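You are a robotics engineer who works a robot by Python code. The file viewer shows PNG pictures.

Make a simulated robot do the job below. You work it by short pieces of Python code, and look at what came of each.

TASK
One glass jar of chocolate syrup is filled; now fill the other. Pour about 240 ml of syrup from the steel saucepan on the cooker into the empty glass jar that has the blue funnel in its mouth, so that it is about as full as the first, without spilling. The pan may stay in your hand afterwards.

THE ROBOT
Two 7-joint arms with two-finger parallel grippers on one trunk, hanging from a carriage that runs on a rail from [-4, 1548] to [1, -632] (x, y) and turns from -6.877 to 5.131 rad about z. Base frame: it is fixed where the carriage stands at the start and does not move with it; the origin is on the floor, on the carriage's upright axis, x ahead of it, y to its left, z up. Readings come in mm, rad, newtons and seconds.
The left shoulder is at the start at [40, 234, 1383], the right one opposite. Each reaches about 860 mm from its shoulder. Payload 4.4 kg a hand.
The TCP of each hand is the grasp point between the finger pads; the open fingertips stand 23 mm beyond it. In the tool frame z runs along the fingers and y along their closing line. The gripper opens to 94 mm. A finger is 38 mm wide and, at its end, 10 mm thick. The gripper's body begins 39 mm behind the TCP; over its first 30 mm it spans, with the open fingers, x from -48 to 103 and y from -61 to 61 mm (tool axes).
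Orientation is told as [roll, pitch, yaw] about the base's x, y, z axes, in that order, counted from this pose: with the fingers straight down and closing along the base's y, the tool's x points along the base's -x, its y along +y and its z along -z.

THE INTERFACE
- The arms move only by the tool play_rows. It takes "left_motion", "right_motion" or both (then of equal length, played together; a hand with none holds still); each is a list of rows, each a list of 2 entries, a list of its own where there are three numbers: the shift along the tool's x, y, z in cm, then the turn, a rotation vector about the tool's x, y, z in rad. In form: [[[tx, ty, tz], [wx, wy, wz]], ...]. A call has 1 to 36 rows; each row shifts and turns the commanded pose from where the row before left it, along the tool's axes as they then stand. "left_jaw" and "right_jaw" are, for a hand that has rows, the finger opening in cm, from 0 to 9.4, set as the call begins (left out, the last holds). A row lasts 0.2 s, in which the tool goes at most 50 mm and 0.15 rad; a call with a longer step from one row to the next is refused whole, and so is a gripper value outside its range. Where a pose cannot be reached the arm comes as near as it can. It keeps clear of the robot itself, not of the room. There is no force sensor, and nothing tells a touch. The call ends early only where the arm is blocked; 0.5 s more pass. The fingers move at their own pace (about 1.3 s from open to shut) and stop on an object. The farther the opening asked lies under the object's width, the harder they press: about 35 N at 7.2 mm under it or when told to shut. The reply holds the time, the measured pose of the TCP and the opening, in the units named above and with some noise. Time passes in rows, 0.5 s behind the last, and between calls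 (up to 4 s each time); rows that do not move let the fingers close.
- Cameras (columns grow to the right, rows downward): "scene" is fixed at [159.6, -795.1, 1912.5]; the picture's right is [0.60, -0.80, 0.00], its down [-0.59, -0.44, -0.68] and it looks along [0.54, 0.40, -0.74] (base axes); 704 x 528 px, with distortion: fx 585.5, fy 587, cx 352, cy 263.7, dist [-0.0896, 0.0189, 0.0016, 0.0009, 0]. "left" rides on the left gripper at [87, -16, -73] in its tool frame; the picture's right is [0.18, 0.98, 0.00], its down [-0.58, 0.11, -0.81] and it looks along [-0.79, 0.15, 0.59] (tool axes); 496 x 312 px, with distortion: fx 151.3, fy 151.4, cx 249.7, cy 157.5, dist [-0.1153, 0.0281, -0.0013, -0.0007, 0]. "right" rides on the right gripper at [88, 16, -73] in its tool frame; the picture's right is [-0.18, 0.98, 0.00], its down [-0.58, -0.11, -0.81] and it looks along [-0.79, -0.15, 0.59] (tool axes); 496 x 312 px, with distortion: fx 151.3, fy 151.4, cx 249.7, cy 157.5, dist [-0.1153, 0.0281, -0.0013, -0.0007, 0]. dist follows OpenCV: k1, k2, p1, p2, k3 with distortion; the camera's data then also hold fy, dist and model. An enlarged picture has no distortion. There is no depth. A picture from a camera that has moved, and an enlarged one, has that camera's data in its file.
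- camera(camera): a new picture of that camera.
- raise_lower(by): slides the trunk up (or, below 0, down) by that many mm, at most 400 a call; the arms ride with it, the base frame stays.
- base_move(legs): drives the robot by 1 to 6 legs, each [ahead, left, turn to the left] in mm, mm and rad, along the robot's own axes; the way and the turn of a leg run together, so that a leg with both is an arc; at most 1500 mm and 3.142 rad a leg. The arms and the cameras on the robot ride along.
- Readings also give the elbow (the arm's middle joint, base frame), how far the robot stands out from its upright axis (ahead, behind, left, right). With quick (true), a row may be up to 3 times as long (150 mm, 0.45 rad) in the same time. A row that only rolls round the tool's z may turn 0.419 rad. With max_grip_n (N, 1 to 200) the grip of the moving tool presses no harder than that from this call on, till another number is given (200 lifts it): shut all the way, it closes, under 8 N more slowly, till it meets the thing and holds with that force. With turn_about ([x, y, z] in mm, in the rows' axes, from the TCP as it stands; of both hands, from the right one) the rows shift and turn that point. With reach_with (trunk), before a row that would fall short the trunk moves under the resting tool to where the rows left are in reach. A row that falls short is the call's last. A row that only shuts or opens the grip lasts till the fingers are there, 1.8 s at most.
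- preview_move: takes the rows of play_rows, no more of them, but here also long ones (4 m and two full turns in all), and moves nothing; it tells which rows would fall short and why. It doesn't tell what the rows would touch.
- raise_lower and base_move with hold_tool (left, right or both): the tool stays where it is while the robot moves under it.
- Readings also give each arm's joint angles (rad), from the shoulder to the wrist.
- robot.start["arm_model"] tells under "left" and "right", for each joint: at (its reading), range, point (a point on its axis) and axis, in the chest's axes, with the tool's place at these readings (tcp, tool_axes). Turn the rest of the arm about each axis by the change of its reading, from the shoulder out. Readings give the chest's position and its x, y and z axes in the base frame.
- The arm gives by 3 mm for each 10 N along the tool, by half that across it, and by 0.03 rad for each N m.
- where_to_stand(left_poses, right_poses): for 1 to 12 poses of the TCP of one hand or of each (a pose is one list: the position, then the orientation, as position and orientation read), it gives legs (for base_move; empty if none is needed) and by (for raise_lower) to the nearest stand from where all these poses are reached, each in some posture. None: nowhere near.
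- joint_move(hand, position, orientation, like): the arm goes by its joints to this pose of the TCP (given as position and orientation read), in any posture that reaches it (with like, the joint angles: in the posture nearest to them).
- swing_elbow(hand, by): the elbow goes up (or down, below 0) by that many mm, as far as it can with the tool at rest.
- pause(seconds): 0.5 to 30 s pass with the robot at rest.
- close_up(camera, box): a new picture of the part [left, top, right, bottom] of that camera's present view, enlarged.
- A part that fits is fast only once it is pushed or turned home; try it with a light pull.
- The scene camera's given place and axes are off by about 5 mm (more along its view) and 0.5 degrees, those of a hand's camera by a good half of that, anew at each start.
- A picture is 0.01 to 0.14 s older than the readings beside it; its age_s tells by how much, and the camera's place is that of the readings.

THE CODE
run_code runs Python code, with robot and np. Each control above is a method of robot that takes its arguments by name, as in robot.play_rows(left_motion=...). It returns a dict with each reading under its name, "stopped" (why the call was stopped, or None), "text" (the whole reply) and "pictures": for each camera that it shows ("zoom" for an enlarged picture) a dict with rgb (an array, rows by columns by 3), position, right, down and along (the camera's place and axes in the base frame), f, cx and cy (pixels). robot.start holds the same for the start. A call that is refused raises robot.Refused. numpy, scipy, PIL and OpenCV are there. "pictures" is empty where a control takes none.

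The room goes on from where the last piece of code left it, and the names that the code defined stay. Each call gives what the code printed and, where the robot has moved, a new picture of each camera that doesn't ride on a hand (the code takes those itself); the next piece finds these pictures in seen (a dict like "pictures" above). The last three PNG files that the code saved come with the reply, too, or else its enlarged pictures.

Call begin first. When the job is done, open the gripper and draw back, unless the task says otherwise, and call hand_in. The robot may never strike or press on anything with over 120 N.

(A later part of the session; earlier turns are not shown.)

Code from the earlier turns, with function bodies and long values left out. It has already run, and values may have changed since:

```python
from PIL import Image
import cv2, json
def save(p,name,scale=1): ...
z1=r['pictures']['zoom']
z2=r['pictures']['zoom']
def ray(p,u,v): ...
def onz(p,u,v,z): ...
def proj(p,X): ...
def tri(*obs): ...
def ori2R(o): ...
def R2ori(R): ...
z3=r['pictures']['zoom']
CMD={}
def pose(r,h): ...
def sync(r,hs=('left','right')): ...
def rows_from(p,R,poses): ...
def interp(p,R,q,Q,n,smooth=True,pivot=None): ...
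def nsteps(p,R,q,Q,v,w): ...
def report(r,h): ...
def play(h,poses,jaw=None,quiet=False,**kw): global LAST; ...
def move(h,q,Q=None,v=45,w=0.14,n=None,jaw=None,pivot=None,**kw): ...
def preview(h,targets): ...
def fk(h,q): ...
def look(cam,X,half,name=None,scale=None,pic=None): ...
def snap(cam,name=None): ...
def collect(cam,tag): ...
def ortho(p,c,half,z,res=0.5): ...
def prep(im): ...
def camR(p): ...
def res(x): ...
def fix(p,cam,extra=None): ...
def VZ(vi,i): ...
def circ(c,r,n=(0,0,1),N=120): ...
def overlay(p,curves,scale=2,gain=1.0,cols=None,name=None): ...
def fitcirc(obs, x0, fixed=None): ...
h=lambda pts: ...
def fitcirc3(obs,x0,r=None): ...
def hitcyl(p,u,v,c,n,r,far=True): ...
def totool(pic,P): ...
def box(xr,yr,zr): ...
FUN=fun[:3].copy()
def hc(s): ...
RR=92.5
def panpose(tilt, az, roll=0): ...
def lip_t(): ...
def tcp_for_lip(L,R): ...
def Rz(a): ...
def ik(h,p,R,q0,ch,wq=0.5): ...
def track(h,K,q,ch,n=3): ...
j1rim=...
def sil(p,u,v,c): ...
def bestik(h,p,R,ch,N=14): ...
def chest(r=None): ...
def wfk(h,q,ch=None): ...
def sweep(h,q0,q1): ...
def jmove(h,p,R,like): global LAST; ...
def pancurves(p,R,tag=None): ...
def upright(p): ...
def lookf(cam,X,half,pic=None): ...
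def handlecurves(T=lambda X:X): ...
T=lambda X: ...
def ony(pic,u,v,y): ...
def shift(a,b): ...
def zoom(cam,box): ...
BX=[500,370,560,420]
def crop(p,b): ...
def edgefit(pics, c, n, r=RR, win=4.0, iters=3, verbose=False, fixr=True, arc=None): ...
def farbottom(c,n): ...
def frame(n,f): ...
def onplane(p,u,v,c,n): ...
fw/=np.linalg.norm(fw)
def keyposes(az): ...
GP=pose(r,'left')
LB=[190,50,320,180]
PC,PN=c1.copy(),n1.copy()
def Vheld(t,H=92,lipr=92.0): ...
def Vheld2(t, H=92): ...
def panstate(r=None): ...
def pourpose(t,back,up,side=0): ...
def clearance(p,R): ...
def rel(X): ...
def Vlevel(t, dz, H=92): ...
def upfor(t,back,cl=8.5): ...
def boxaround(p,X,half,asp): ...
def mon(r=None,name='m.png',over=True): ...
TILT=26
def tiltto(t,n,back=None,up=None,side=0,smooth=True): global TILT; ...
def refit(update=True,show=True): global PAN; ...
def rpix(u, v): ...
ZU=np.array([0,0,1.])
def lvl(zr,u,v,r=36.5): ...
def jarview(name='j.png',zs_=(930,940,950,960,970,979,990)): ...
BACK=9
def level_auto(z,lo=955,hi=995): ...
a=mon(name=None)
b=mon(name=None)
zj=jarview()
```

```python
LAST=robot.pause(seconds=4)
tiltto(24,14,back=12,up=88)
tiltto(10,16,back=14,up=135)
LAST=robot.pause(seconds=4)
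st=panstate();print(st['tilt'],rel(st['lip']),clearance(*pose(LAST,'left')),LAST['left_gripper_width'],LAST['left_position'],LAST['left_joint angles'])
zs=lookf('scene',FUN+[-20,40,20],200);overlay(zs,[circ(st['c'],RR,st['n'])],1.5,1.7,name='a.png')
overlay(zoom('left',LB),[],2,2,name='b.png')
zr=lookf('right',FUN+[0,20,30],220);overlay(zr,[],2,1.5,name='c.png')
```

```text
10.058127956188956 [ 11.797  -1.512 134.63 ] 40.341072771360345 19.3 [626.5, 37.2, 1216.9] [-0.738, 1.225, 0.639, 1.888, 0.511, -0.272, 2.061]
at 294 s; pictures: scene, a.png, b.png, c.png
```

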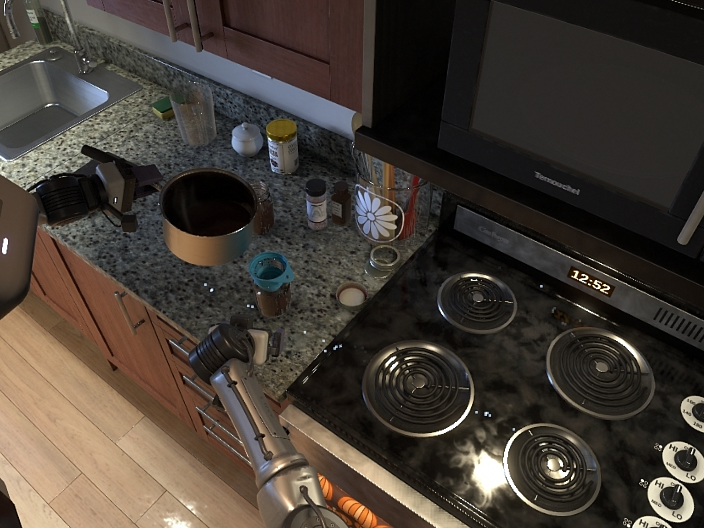

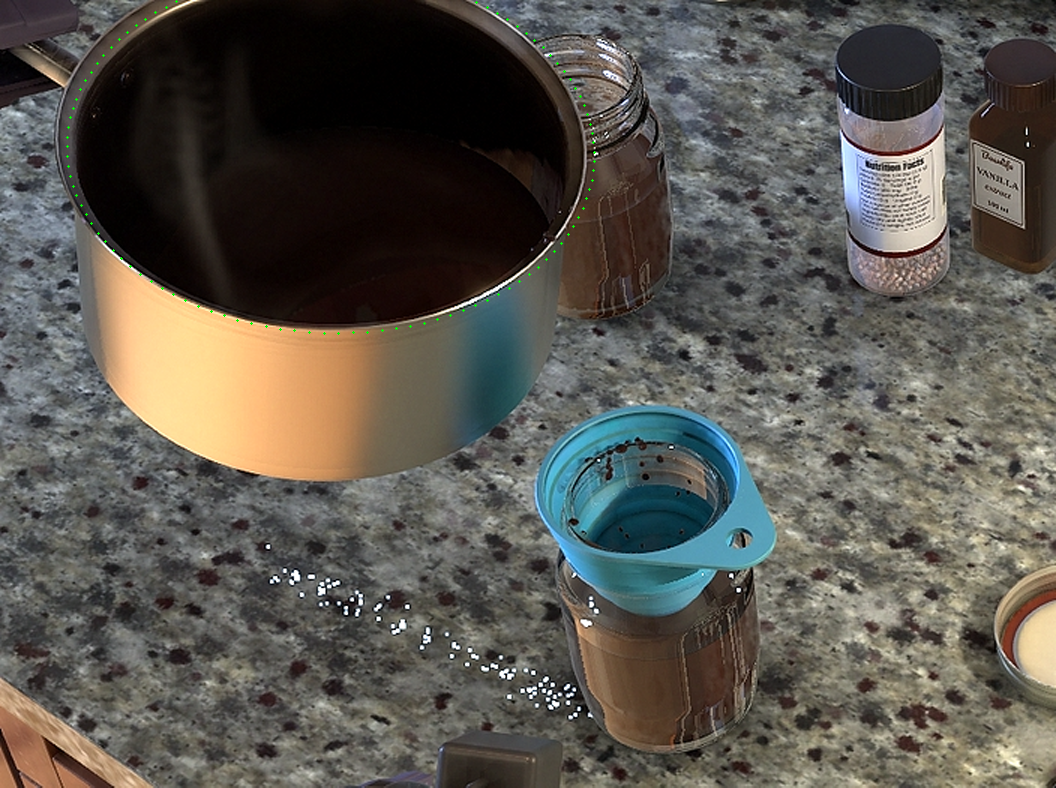

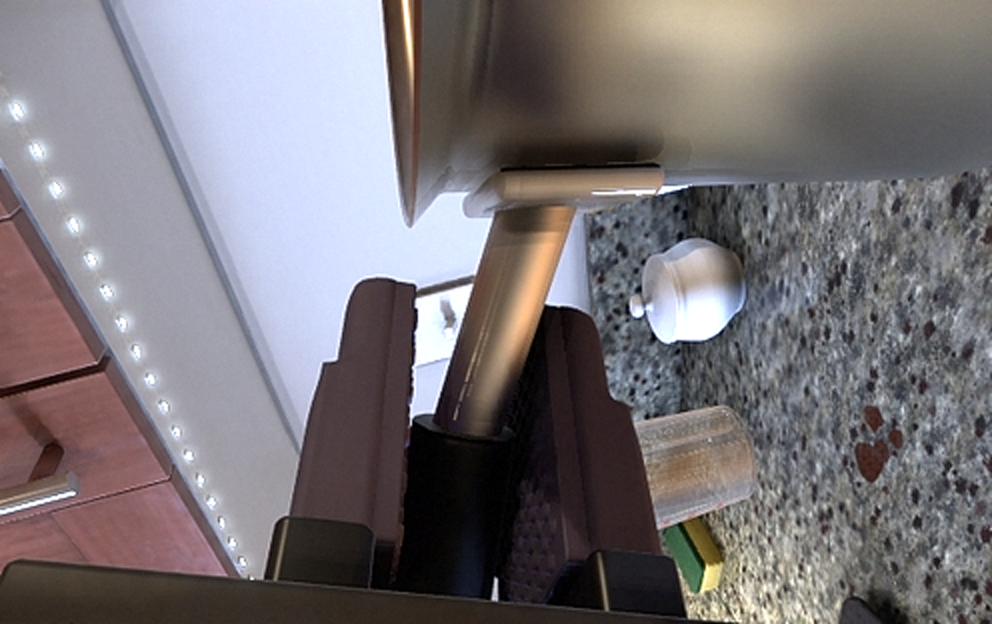

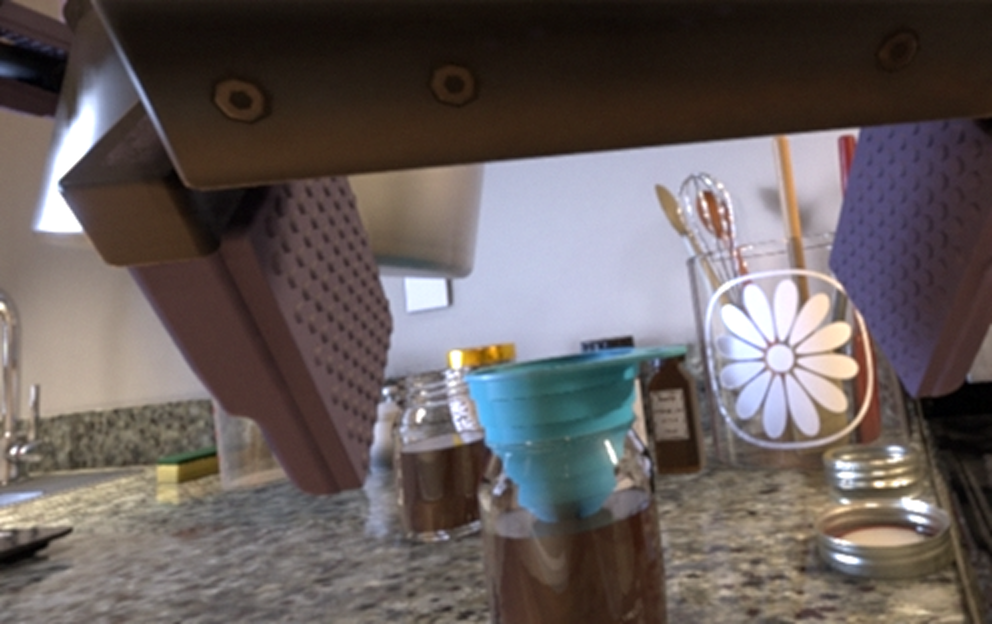

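```python
move('right',[470,-600,1130.],ori2R([0,-0.7,0.4]))
move('right',[450,-800,1120.],ori2R([0,-0.8,0.5]))
move('right',[520,-830,1060.],ori2R([0,-0.85,0.55]))
Rc=CMD['left'][1]
way=[([585,10,1220],Rc),([580,-130,1215],Rc),([580,-370,1215],Rc),([665,-520,1190],Rc),([722,-557,1095],Rc)]
preview('left',way)
for p,R in way:
    r=move('left',p,R,v=18,w=0.03);print(np.array(r['left_joint angles']),panstate()['tilt'])
    if r['stopped']: break
st=panstate()
zs=lookf('scene',st['c']+[0,0,-30],170);zr3=lookf('right',st['c']+[0,0,-40],190)
c1,n1,e=edgefit([zs,zr3],st['c'],st['n'],win=8);c1,n1,e=edgefit([zs,zr3],c1,n1,win=3);print(c1,n1,e,st['c'],st['n'])
overlay(zr3,[circ(c1,RR,n1)],2,1.5,name='c.png');overlay(zs,[circ(c1,RR,n1)],1,1.5,name='a.png')
```

```text
right t=296.9 pos [ 470.4 -600.3 1129.3] ori [-0.001 -0.702  0.403] w 93.9 dpos [ 0.4 -0.3 -0.7] drot [ 0.    -0.002  0.002] stopped None
right t=298.9 pos [ 450.3 -801.3 1121.9] ori [-0.004 -0.797  0.499] w 93.9 dpos [ 0.3 -1.3  1.9] drot [-0.004  0.001 -0.004] stopped None
right t=300.2 pos [ 520.3 -830.4 1059.8] ori [ 0.005 -0.852  0.55 ] w 93.9 dpos [ 0.3 -0.4 -0.2] drot [0.004 0.    0.004] stopped None
every row is in reach
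left t=301.5 pos [ 585.8    7.9 1220.4] ori [-1.327 -0.303  1.287] w 19.6 dpos [ 0.8 -2.1  0.4] drot [ 0.     0.001 -0.003] stopped None
[-0.742  1.1    0.665  2.061  0.459 -0.384  2.033] 10.044970688948203
left t=304.8 pos [ 581.7 -131.3 1215.5] ori [-1.326 -0.3    1.287] w 19.7 dpos [ 1.7 -1.3  0.5] drot [-0.002  0.003 -0.002] stopped None
[-0.215  1.033  0.122  2.272  0.129 -0.791  2.215] 9.941736080293092
left t=309.7 pos [ 579.6 -369.8 1215.9] ori [-1.326 -0.301  1.285] w 19.7 dpos [-0.4  0.2  0.9] drot [-0.001  0.003 -0.004] stopped None
[ 0.401  0.456 -0.52   2.208 -0.255 -1.272  2.03 ] 9.987031749520913
left t=313.8 pos [ 663.9 -521.7 1191.4] ori [-1.326 -0.301  1.285] w 19.7 dpos [-1.1 -1.7  1.4] drot [-0.001  0.003 -0.004] stopped None
[ 0.651  0.127 -0.654  1.635 -0.435 -1.096  2.107] 9.987031749520913
left t=316.5 pos [ 720.3 -560.  1096. ] ori [-1.323 -0.301  1.289] w 19.9 dpos [-1.7 -3.   1. ] drot [-0.     0.005  0.001] stopped None
[ 0.714  0.021 -0.684  1.143 -0.635 -0.791  2.379] 10.088220392027322
[ 758.754 -682.879 1074.739] [ 0.047 -0.23   0.972] 0.43809643431824014 [ 767.739 -681.899 1070.683] [ 0.066 -0.162  0.985]
at 316 s; pictures: scene, c.png, a.png
```

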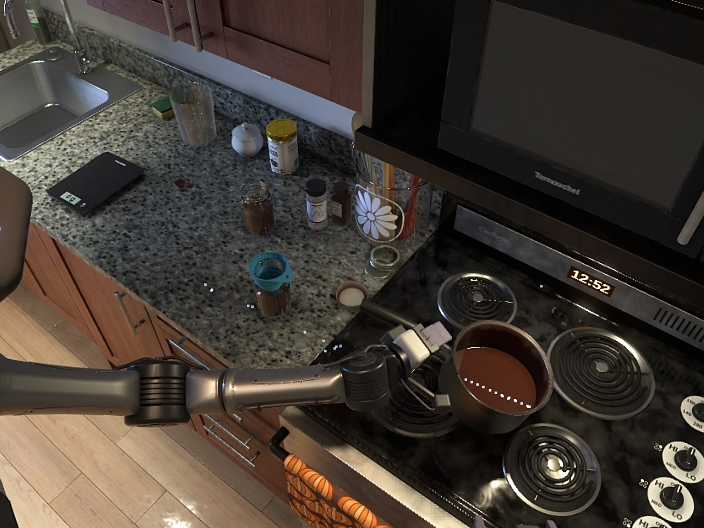

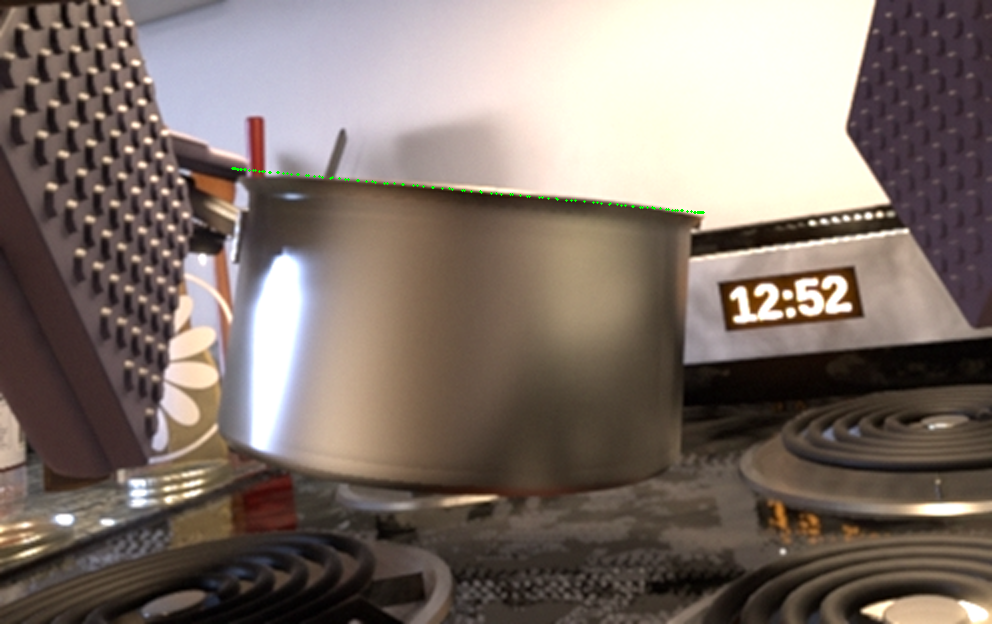

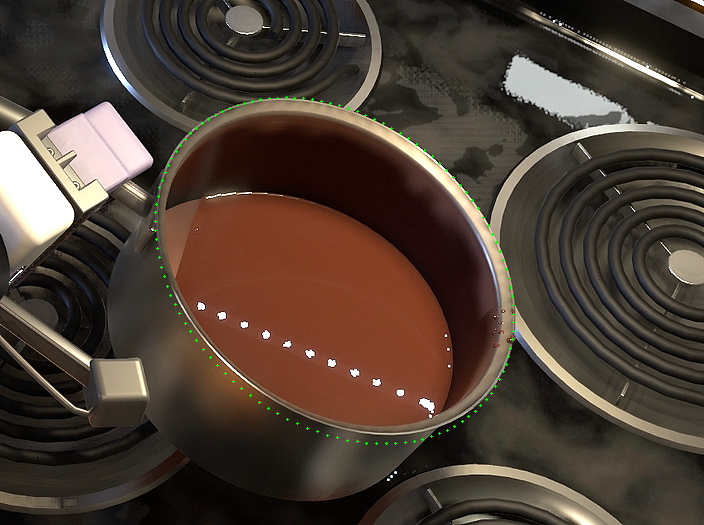

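```python
xx,e=fitcirc3([(zs,[(158,215),(290,98),(514,320),(395,436),(225,358),(441,166),(190,132),(480,402)]),(zr3,h([(242,176),(703,215),(470,186)]))],[*st['c'],RR,st['n'][0]*100,st['n'][1]*100],r=RR)
n1=np.array([xx[4]/100,xx[5]/100,1]);n1/=np.linalg.norm(n1);c1=xx[:3];print(c1,n1,e)
c1,n1,e=edgefit([zs,zr3],c1,n1,win=1.5);print(c1,n1,e,np.degrees(np.arccos(n1[2])))
overlay(zr3,[circ(c1,RR,n1)],2,1.5,name='c.png');overlay(zs,[circ(c1,RR,n1)],1,1.5,name='a.png')
```

```text
[ 763.697 -682.057 1071.704] [ 0.086 -0.209  0.974] [-0.025  0.139 -0.329  0.856 -0.813 -0.04   0.453  0.052 -0.381 -0.3
  0.005]
[ 763.623 -681.655 1071.441] [ 0.079 -0.205  0.976] 0.3152296517656715 12.662148892891665
at 316 s; pictures: c.png, a.png
```

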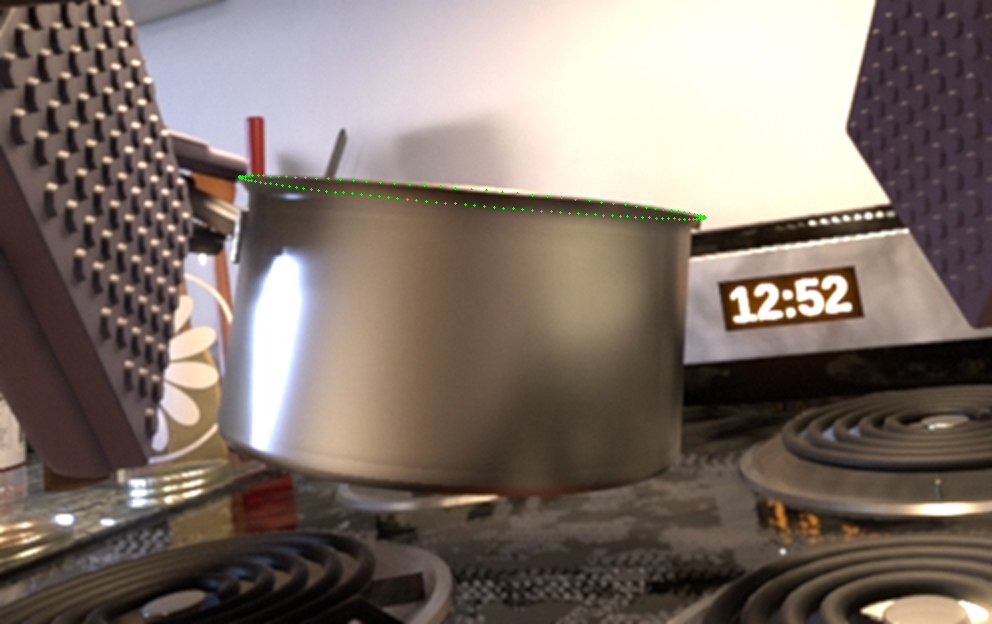

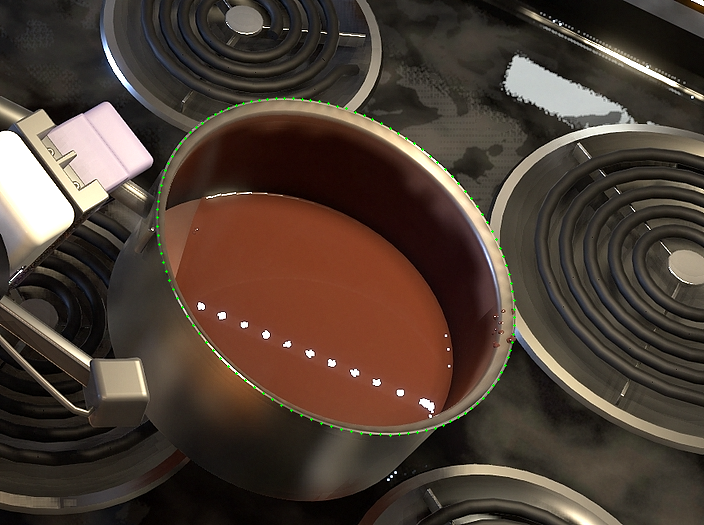

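```python
P=pose(LAST,'left')
PAN=dict(c=P[1].T@(c1-P[0]),n=P[1].T@n1,f=P[1].T@frame(n1,fw)[:,0])
dR=frame(PN,fw)@frame(n1,fw).T
q=PC+dR@(P[0]-c1);Q=dR@P[1];print(q,R2ori(Q),GP[0],R2ori(GP[1]))
r=move('left',q+[0.5,1.5,8],Q,n=14)
for dz in (4,1,-2):
    r=move('left',q+[0.5,1.5,dz],Q,n=4);print(panstate()['c'],r['left_gripper_width'])
st=panstate()
zs=lookf('scene',st['c']+[0,0,-30],170);zr3=lookf('right',st['c']+[0,0,-40],190)
c2,n2,e=edgefit([zs,zr3],st['c'],st['n'],win=3);print(c2,n2,e,PC,PN)
overlay(zr3,[circ(PC,RR,PN)],2,1.5,name='c.png');overlay(zs,[circ(PC,RR,PN)],1,1.5,name='a.png')
```

```text
[ 728.395 -556.39  1035.464] [-1.38  -0.241  1.303] [ 724.1 -558.8 1036.4] [-1.376 -0.279  1.308]
left t=319.7 pos [ 727.9 -555.9 1043.5] ori [-1.374 -0.24   1.301] w 19.9 dpos [-0.995 -1.01   0.036] drot [ 0.001  0.006 -0.   ] stopped None
left t=320.7 pos [ 727.5 -556.6 1040.5] ori [-1.376 -0.24   1.301] w 19.9 dpos [-1.395 -1.71   1.036] drot [ 0.     0.004 -0.001] stopped None
[ 771.189 -679.759 1026.248] 19.9
left t=321.7 pos [ 727.7 -556.1 1036.4] ori [-1.376 -0.24   1.302] w 19.9 dpos [-1.195 -1.21  -0.064] drot [0.    0.004 0.   ] stopped None
[ 771.512 -679.215 1022.148] 19.9
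left t=322.7 pos [ 728.5 -557.3 1034.8] ori [-1.379 -0.235  1.304] w 20.0 dpos [-0.395 -2.41   1.336] drot [-0.005  0.002  0.001] stopped None
[ 772.492 -680.436 1021.302] 20.0
[ 772.666 -680.08  1022.353] [ 0.042 -0.127  0.991] 0.2823018706153451 [ 772.253 -679.51  1021.397] [ 0.043 -0.133  0.99 ]
at 323 s; pictures: scene, c.png, a.png
```

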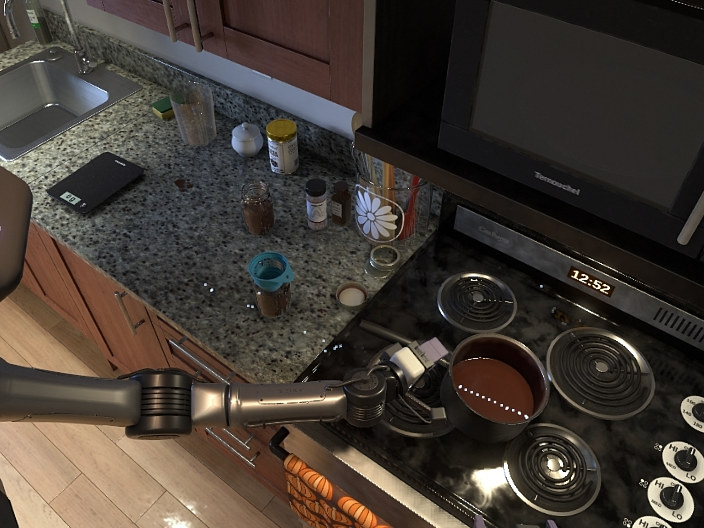

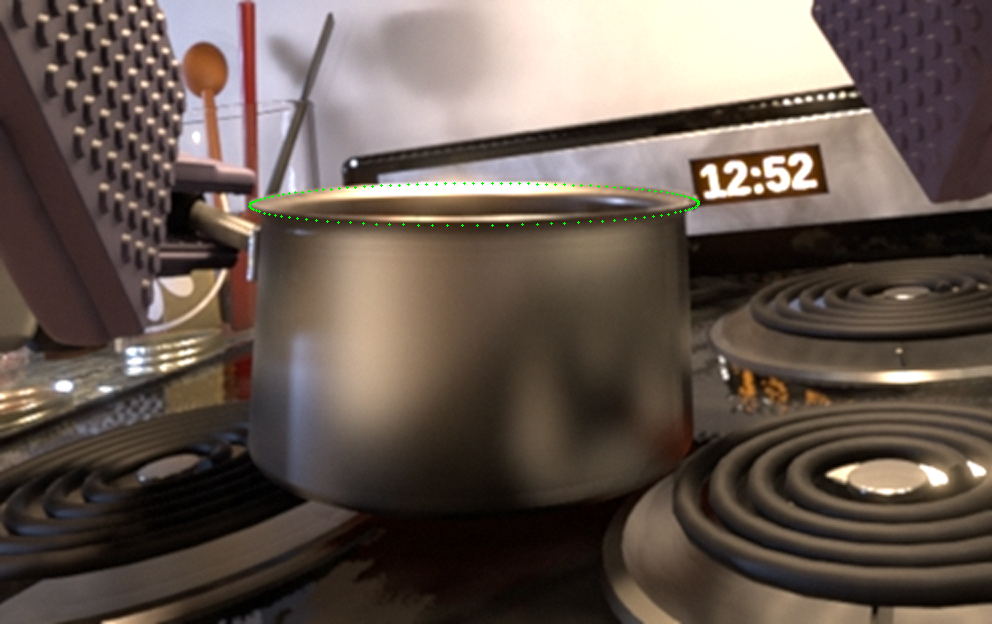

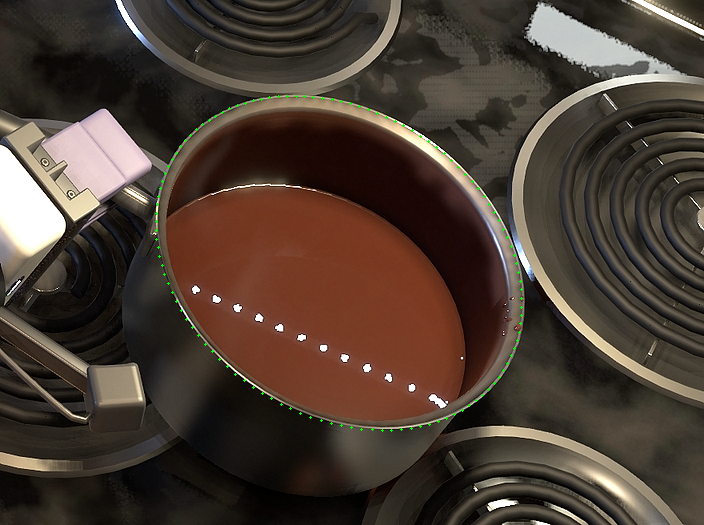

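```python
ref=zoom('scene',BX)
r=play('left',[CMD['left']]*6,jaw=4.4);print('pan shift',shift(ref,zoom('scene',BX)))
overlay(zoom('left',LB),[],2,2,name='b.png')
```

```text
left t=325.0 pos [ 726.8 -556.4 1034.4] ori [-1.377 -0.24   1.303] w 44.2 dpos [-2.095 -1.51   0.936] drot [-0.     0.003  0.001] stopped None
pan shift [ 5.913 15.343]
at 325 s; pictures: scene, b.png
```

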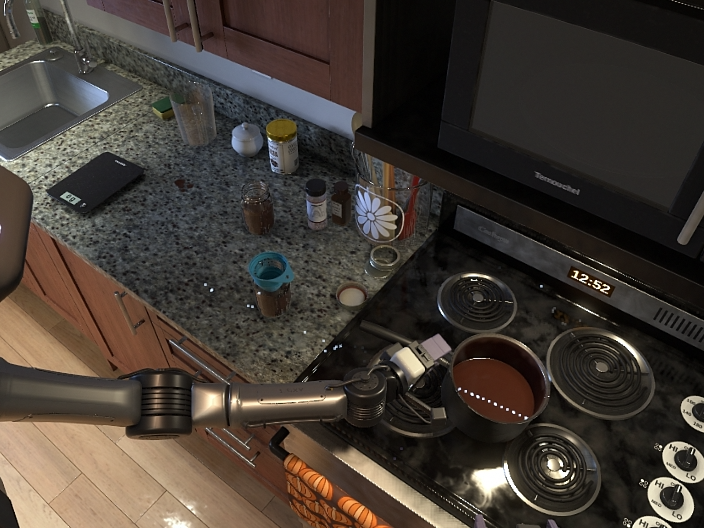

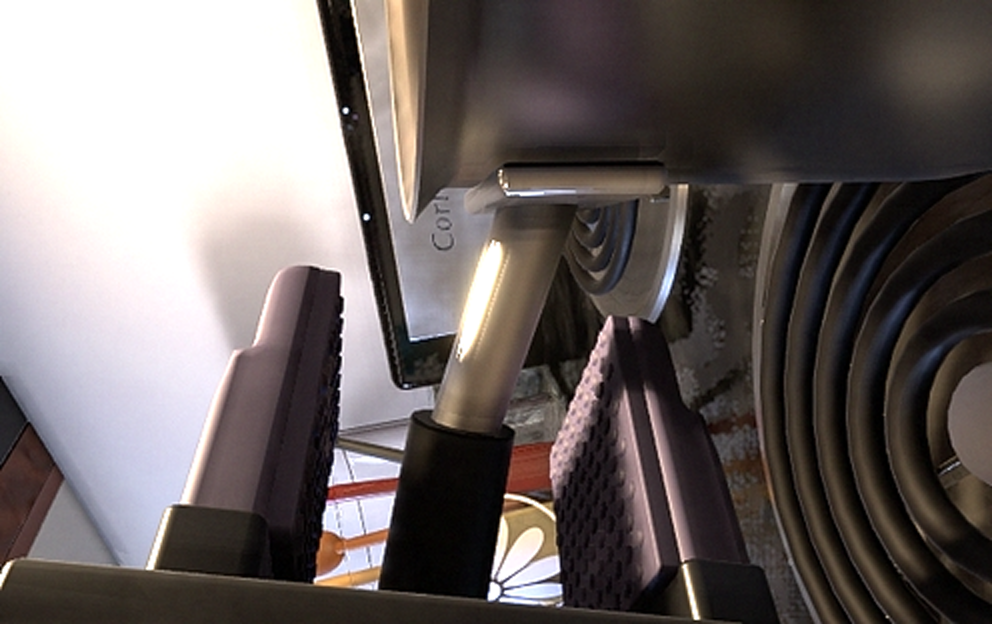

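```python
ref=zoom('scene',BX)
p,R=CMD['left']
r=move('left',p-R[:,2]*110,R,v=15);print('pan shift',shift(ref,zoom('scene',BX)))
move('right',[380,-880,1180.],ori2R([0,-0.7,0.5]))
r=move('left',[540,-480,1180.],R,jaw=9.4)
r=move('left',[500,-230,1200.],R)
LAST=robot.pause(seconds=2)
za=zoom('scene',[200,160,400,340])
Image.fromarray(np.clip(np.hstack([z1['rgb'],za['rgb']])*1.5,0,255).astype(np.uint8)).save('a.png')
zb=zoom('scene',[340,290,580,470])
Image.fromarray(np.clip(np.hstack([z2['rgb'],zb['rgb']])*1.3,0,255).astype(np.uint8)).save('b.png')
snap('left','c.png')
```

```text
left t=327.7 pos [ 622.8 -533.8 1055.8] ori [-1.377 -0.238  1.303] w 44.2 dpos [-0.63  -2.701  2.061] drot [-0.002  0.003  0.001] stopped None
pan shift [0.002 0.003]
right t=330.0 pos [ 380.5 -880.3 1180.4] ori [-0.001 -0.702  0.499] w 93.9 dpos [ 0.5 -0.3  0.4] drot [ 0.    -0.002 -0.002] stopped None
left t=331.7 pos [ 539.5 -481.5 1181.7] ori [-1.378 -0.24   1.299] w 93.7 dpos [-0.5 -1.5  1.7] drot [-0.     0.002 -0.003] stopped None
left t=334.0 pos [ 500.5 -232.7 1202.2] ori [-1.38  -0.238  1.299] w 93.7 dpos [ 0.5 -2.7  2.2] drot [-0.003  0.001 -0.004] stopped None
at 336 s; pictures: scene, a.png, b.png, c.png
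```

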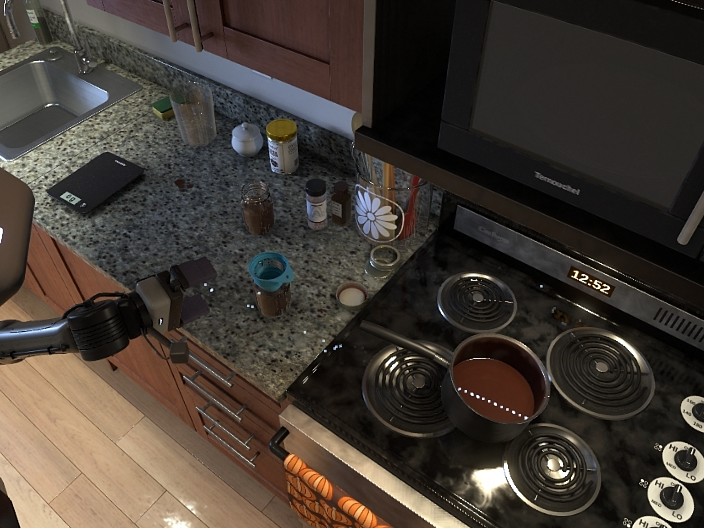

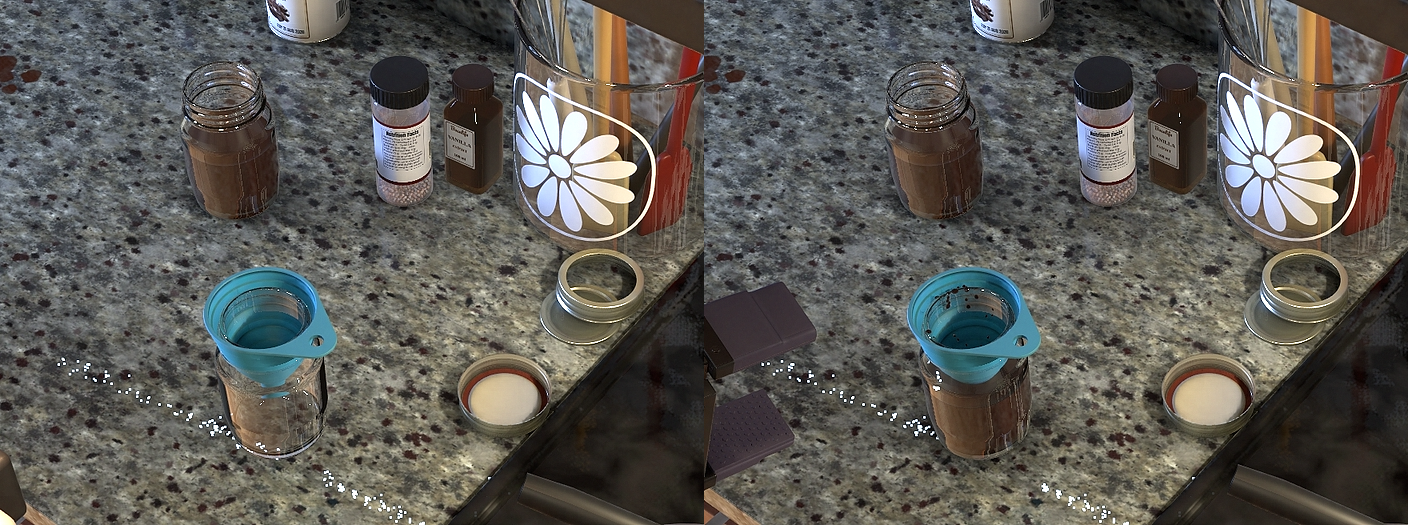

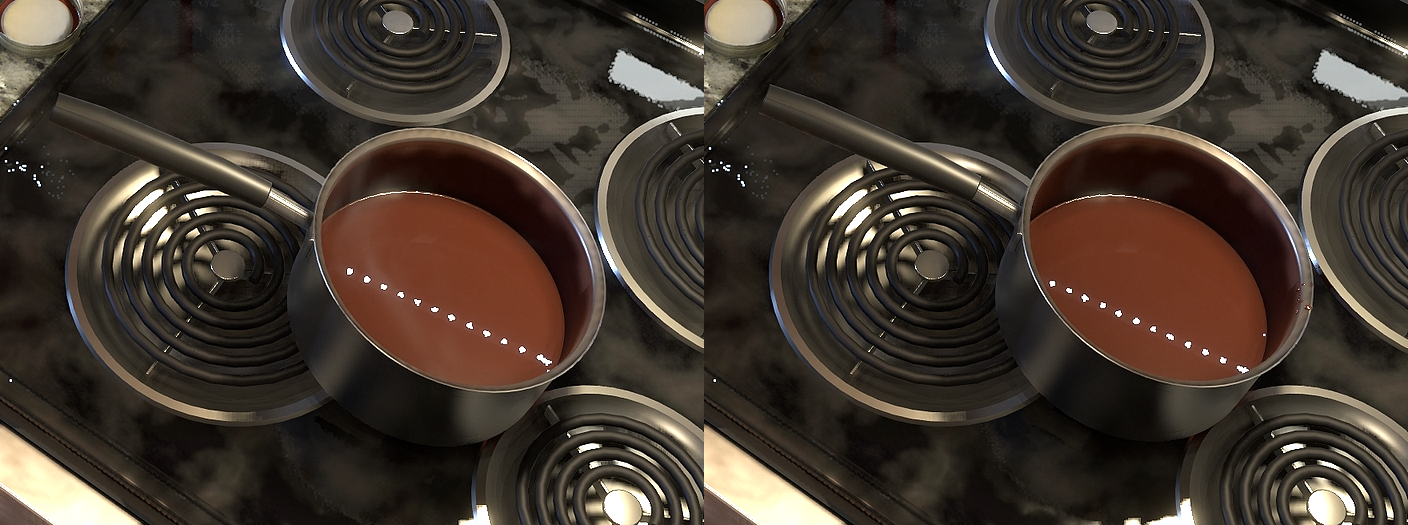

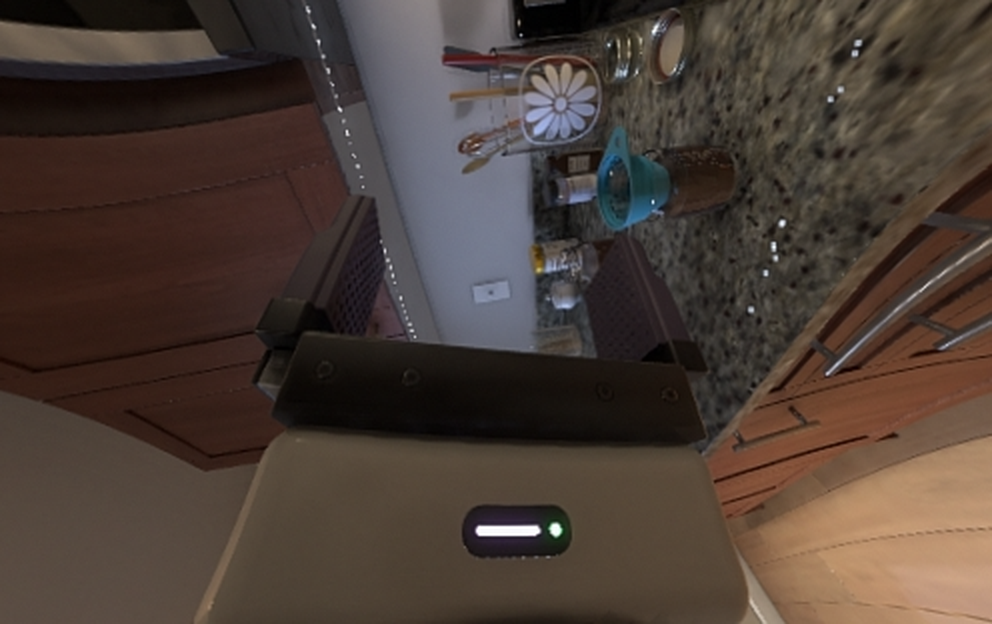

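```python
ZB=fix(zb,'scene');Z2=fix(z2,'scene')
c2,n2,e=edgefit([ZB],PC,PN,win=3);c0,n0,e0=edgefit([Z2],PC,PN,win=3);print(c0,n0,c2,n2)
print('pan level before',hitcyl(Z2,405,191,c0,n0,85)[2],'after',hitcyl(ZB,1105-704,196,c2,n2,85)[2])
zl=lookf('left',[FUN[0],FUN[1],960],170)
tocam=zl['position']-FUN;a0=np.arctan2(tocam[1],tocam[0])
im=overlay(zl,[np.array([[FUN[0]+36.5*np.cos(a0+t),FUN[1]+36.5*np.sin(a0+t),978.7] for t in np.linspace(-1.2,1.2,14)])],2,1.8,name='a.png')
zc=zoom('scene',[225,235,325,325])
A_=z3['rgb'].astype(np.float32);B_=zc['rgb'].astype(np.float32);B_*=A_.mean((0,1))/B_.mean((0,1))
d=np.abs(cv2.GaussianBlur(A_,(0,0),1)-cv2.GaussianBlur(B_,(0,0),1)).max(2)
Image.fromarray(np.hstack([np.clip(zc['rgb']*1.5,0,255).astype(np.uint8),np.dstack([np.clip(d*6,0,255).astype(np.uint8)]*3)])).save('b.png')
```

```text
[ 764.767 -680.686 1028.518] [ 0.046 -0.119  0.992] [ 769.408 -681.243 1028.186] [ 0.047 -0.118  0.992]
pan level before 965.4636530301824 after 954.0024264591251
at 336 s; pictures: a.png, b.png
```

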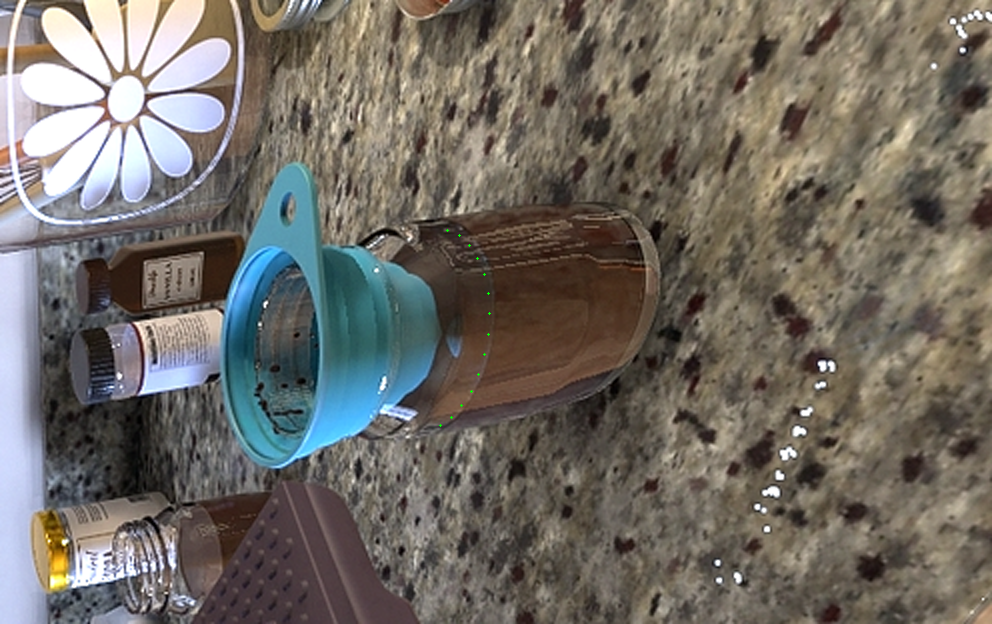

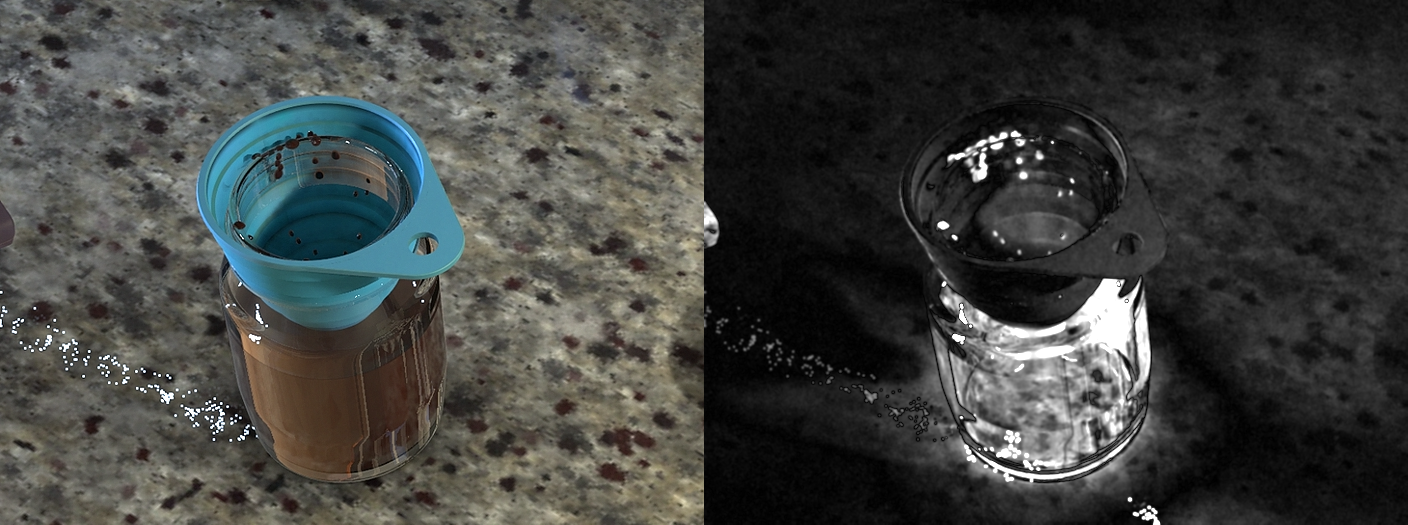

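Request:
hand_in()

```text
Handed in.
```

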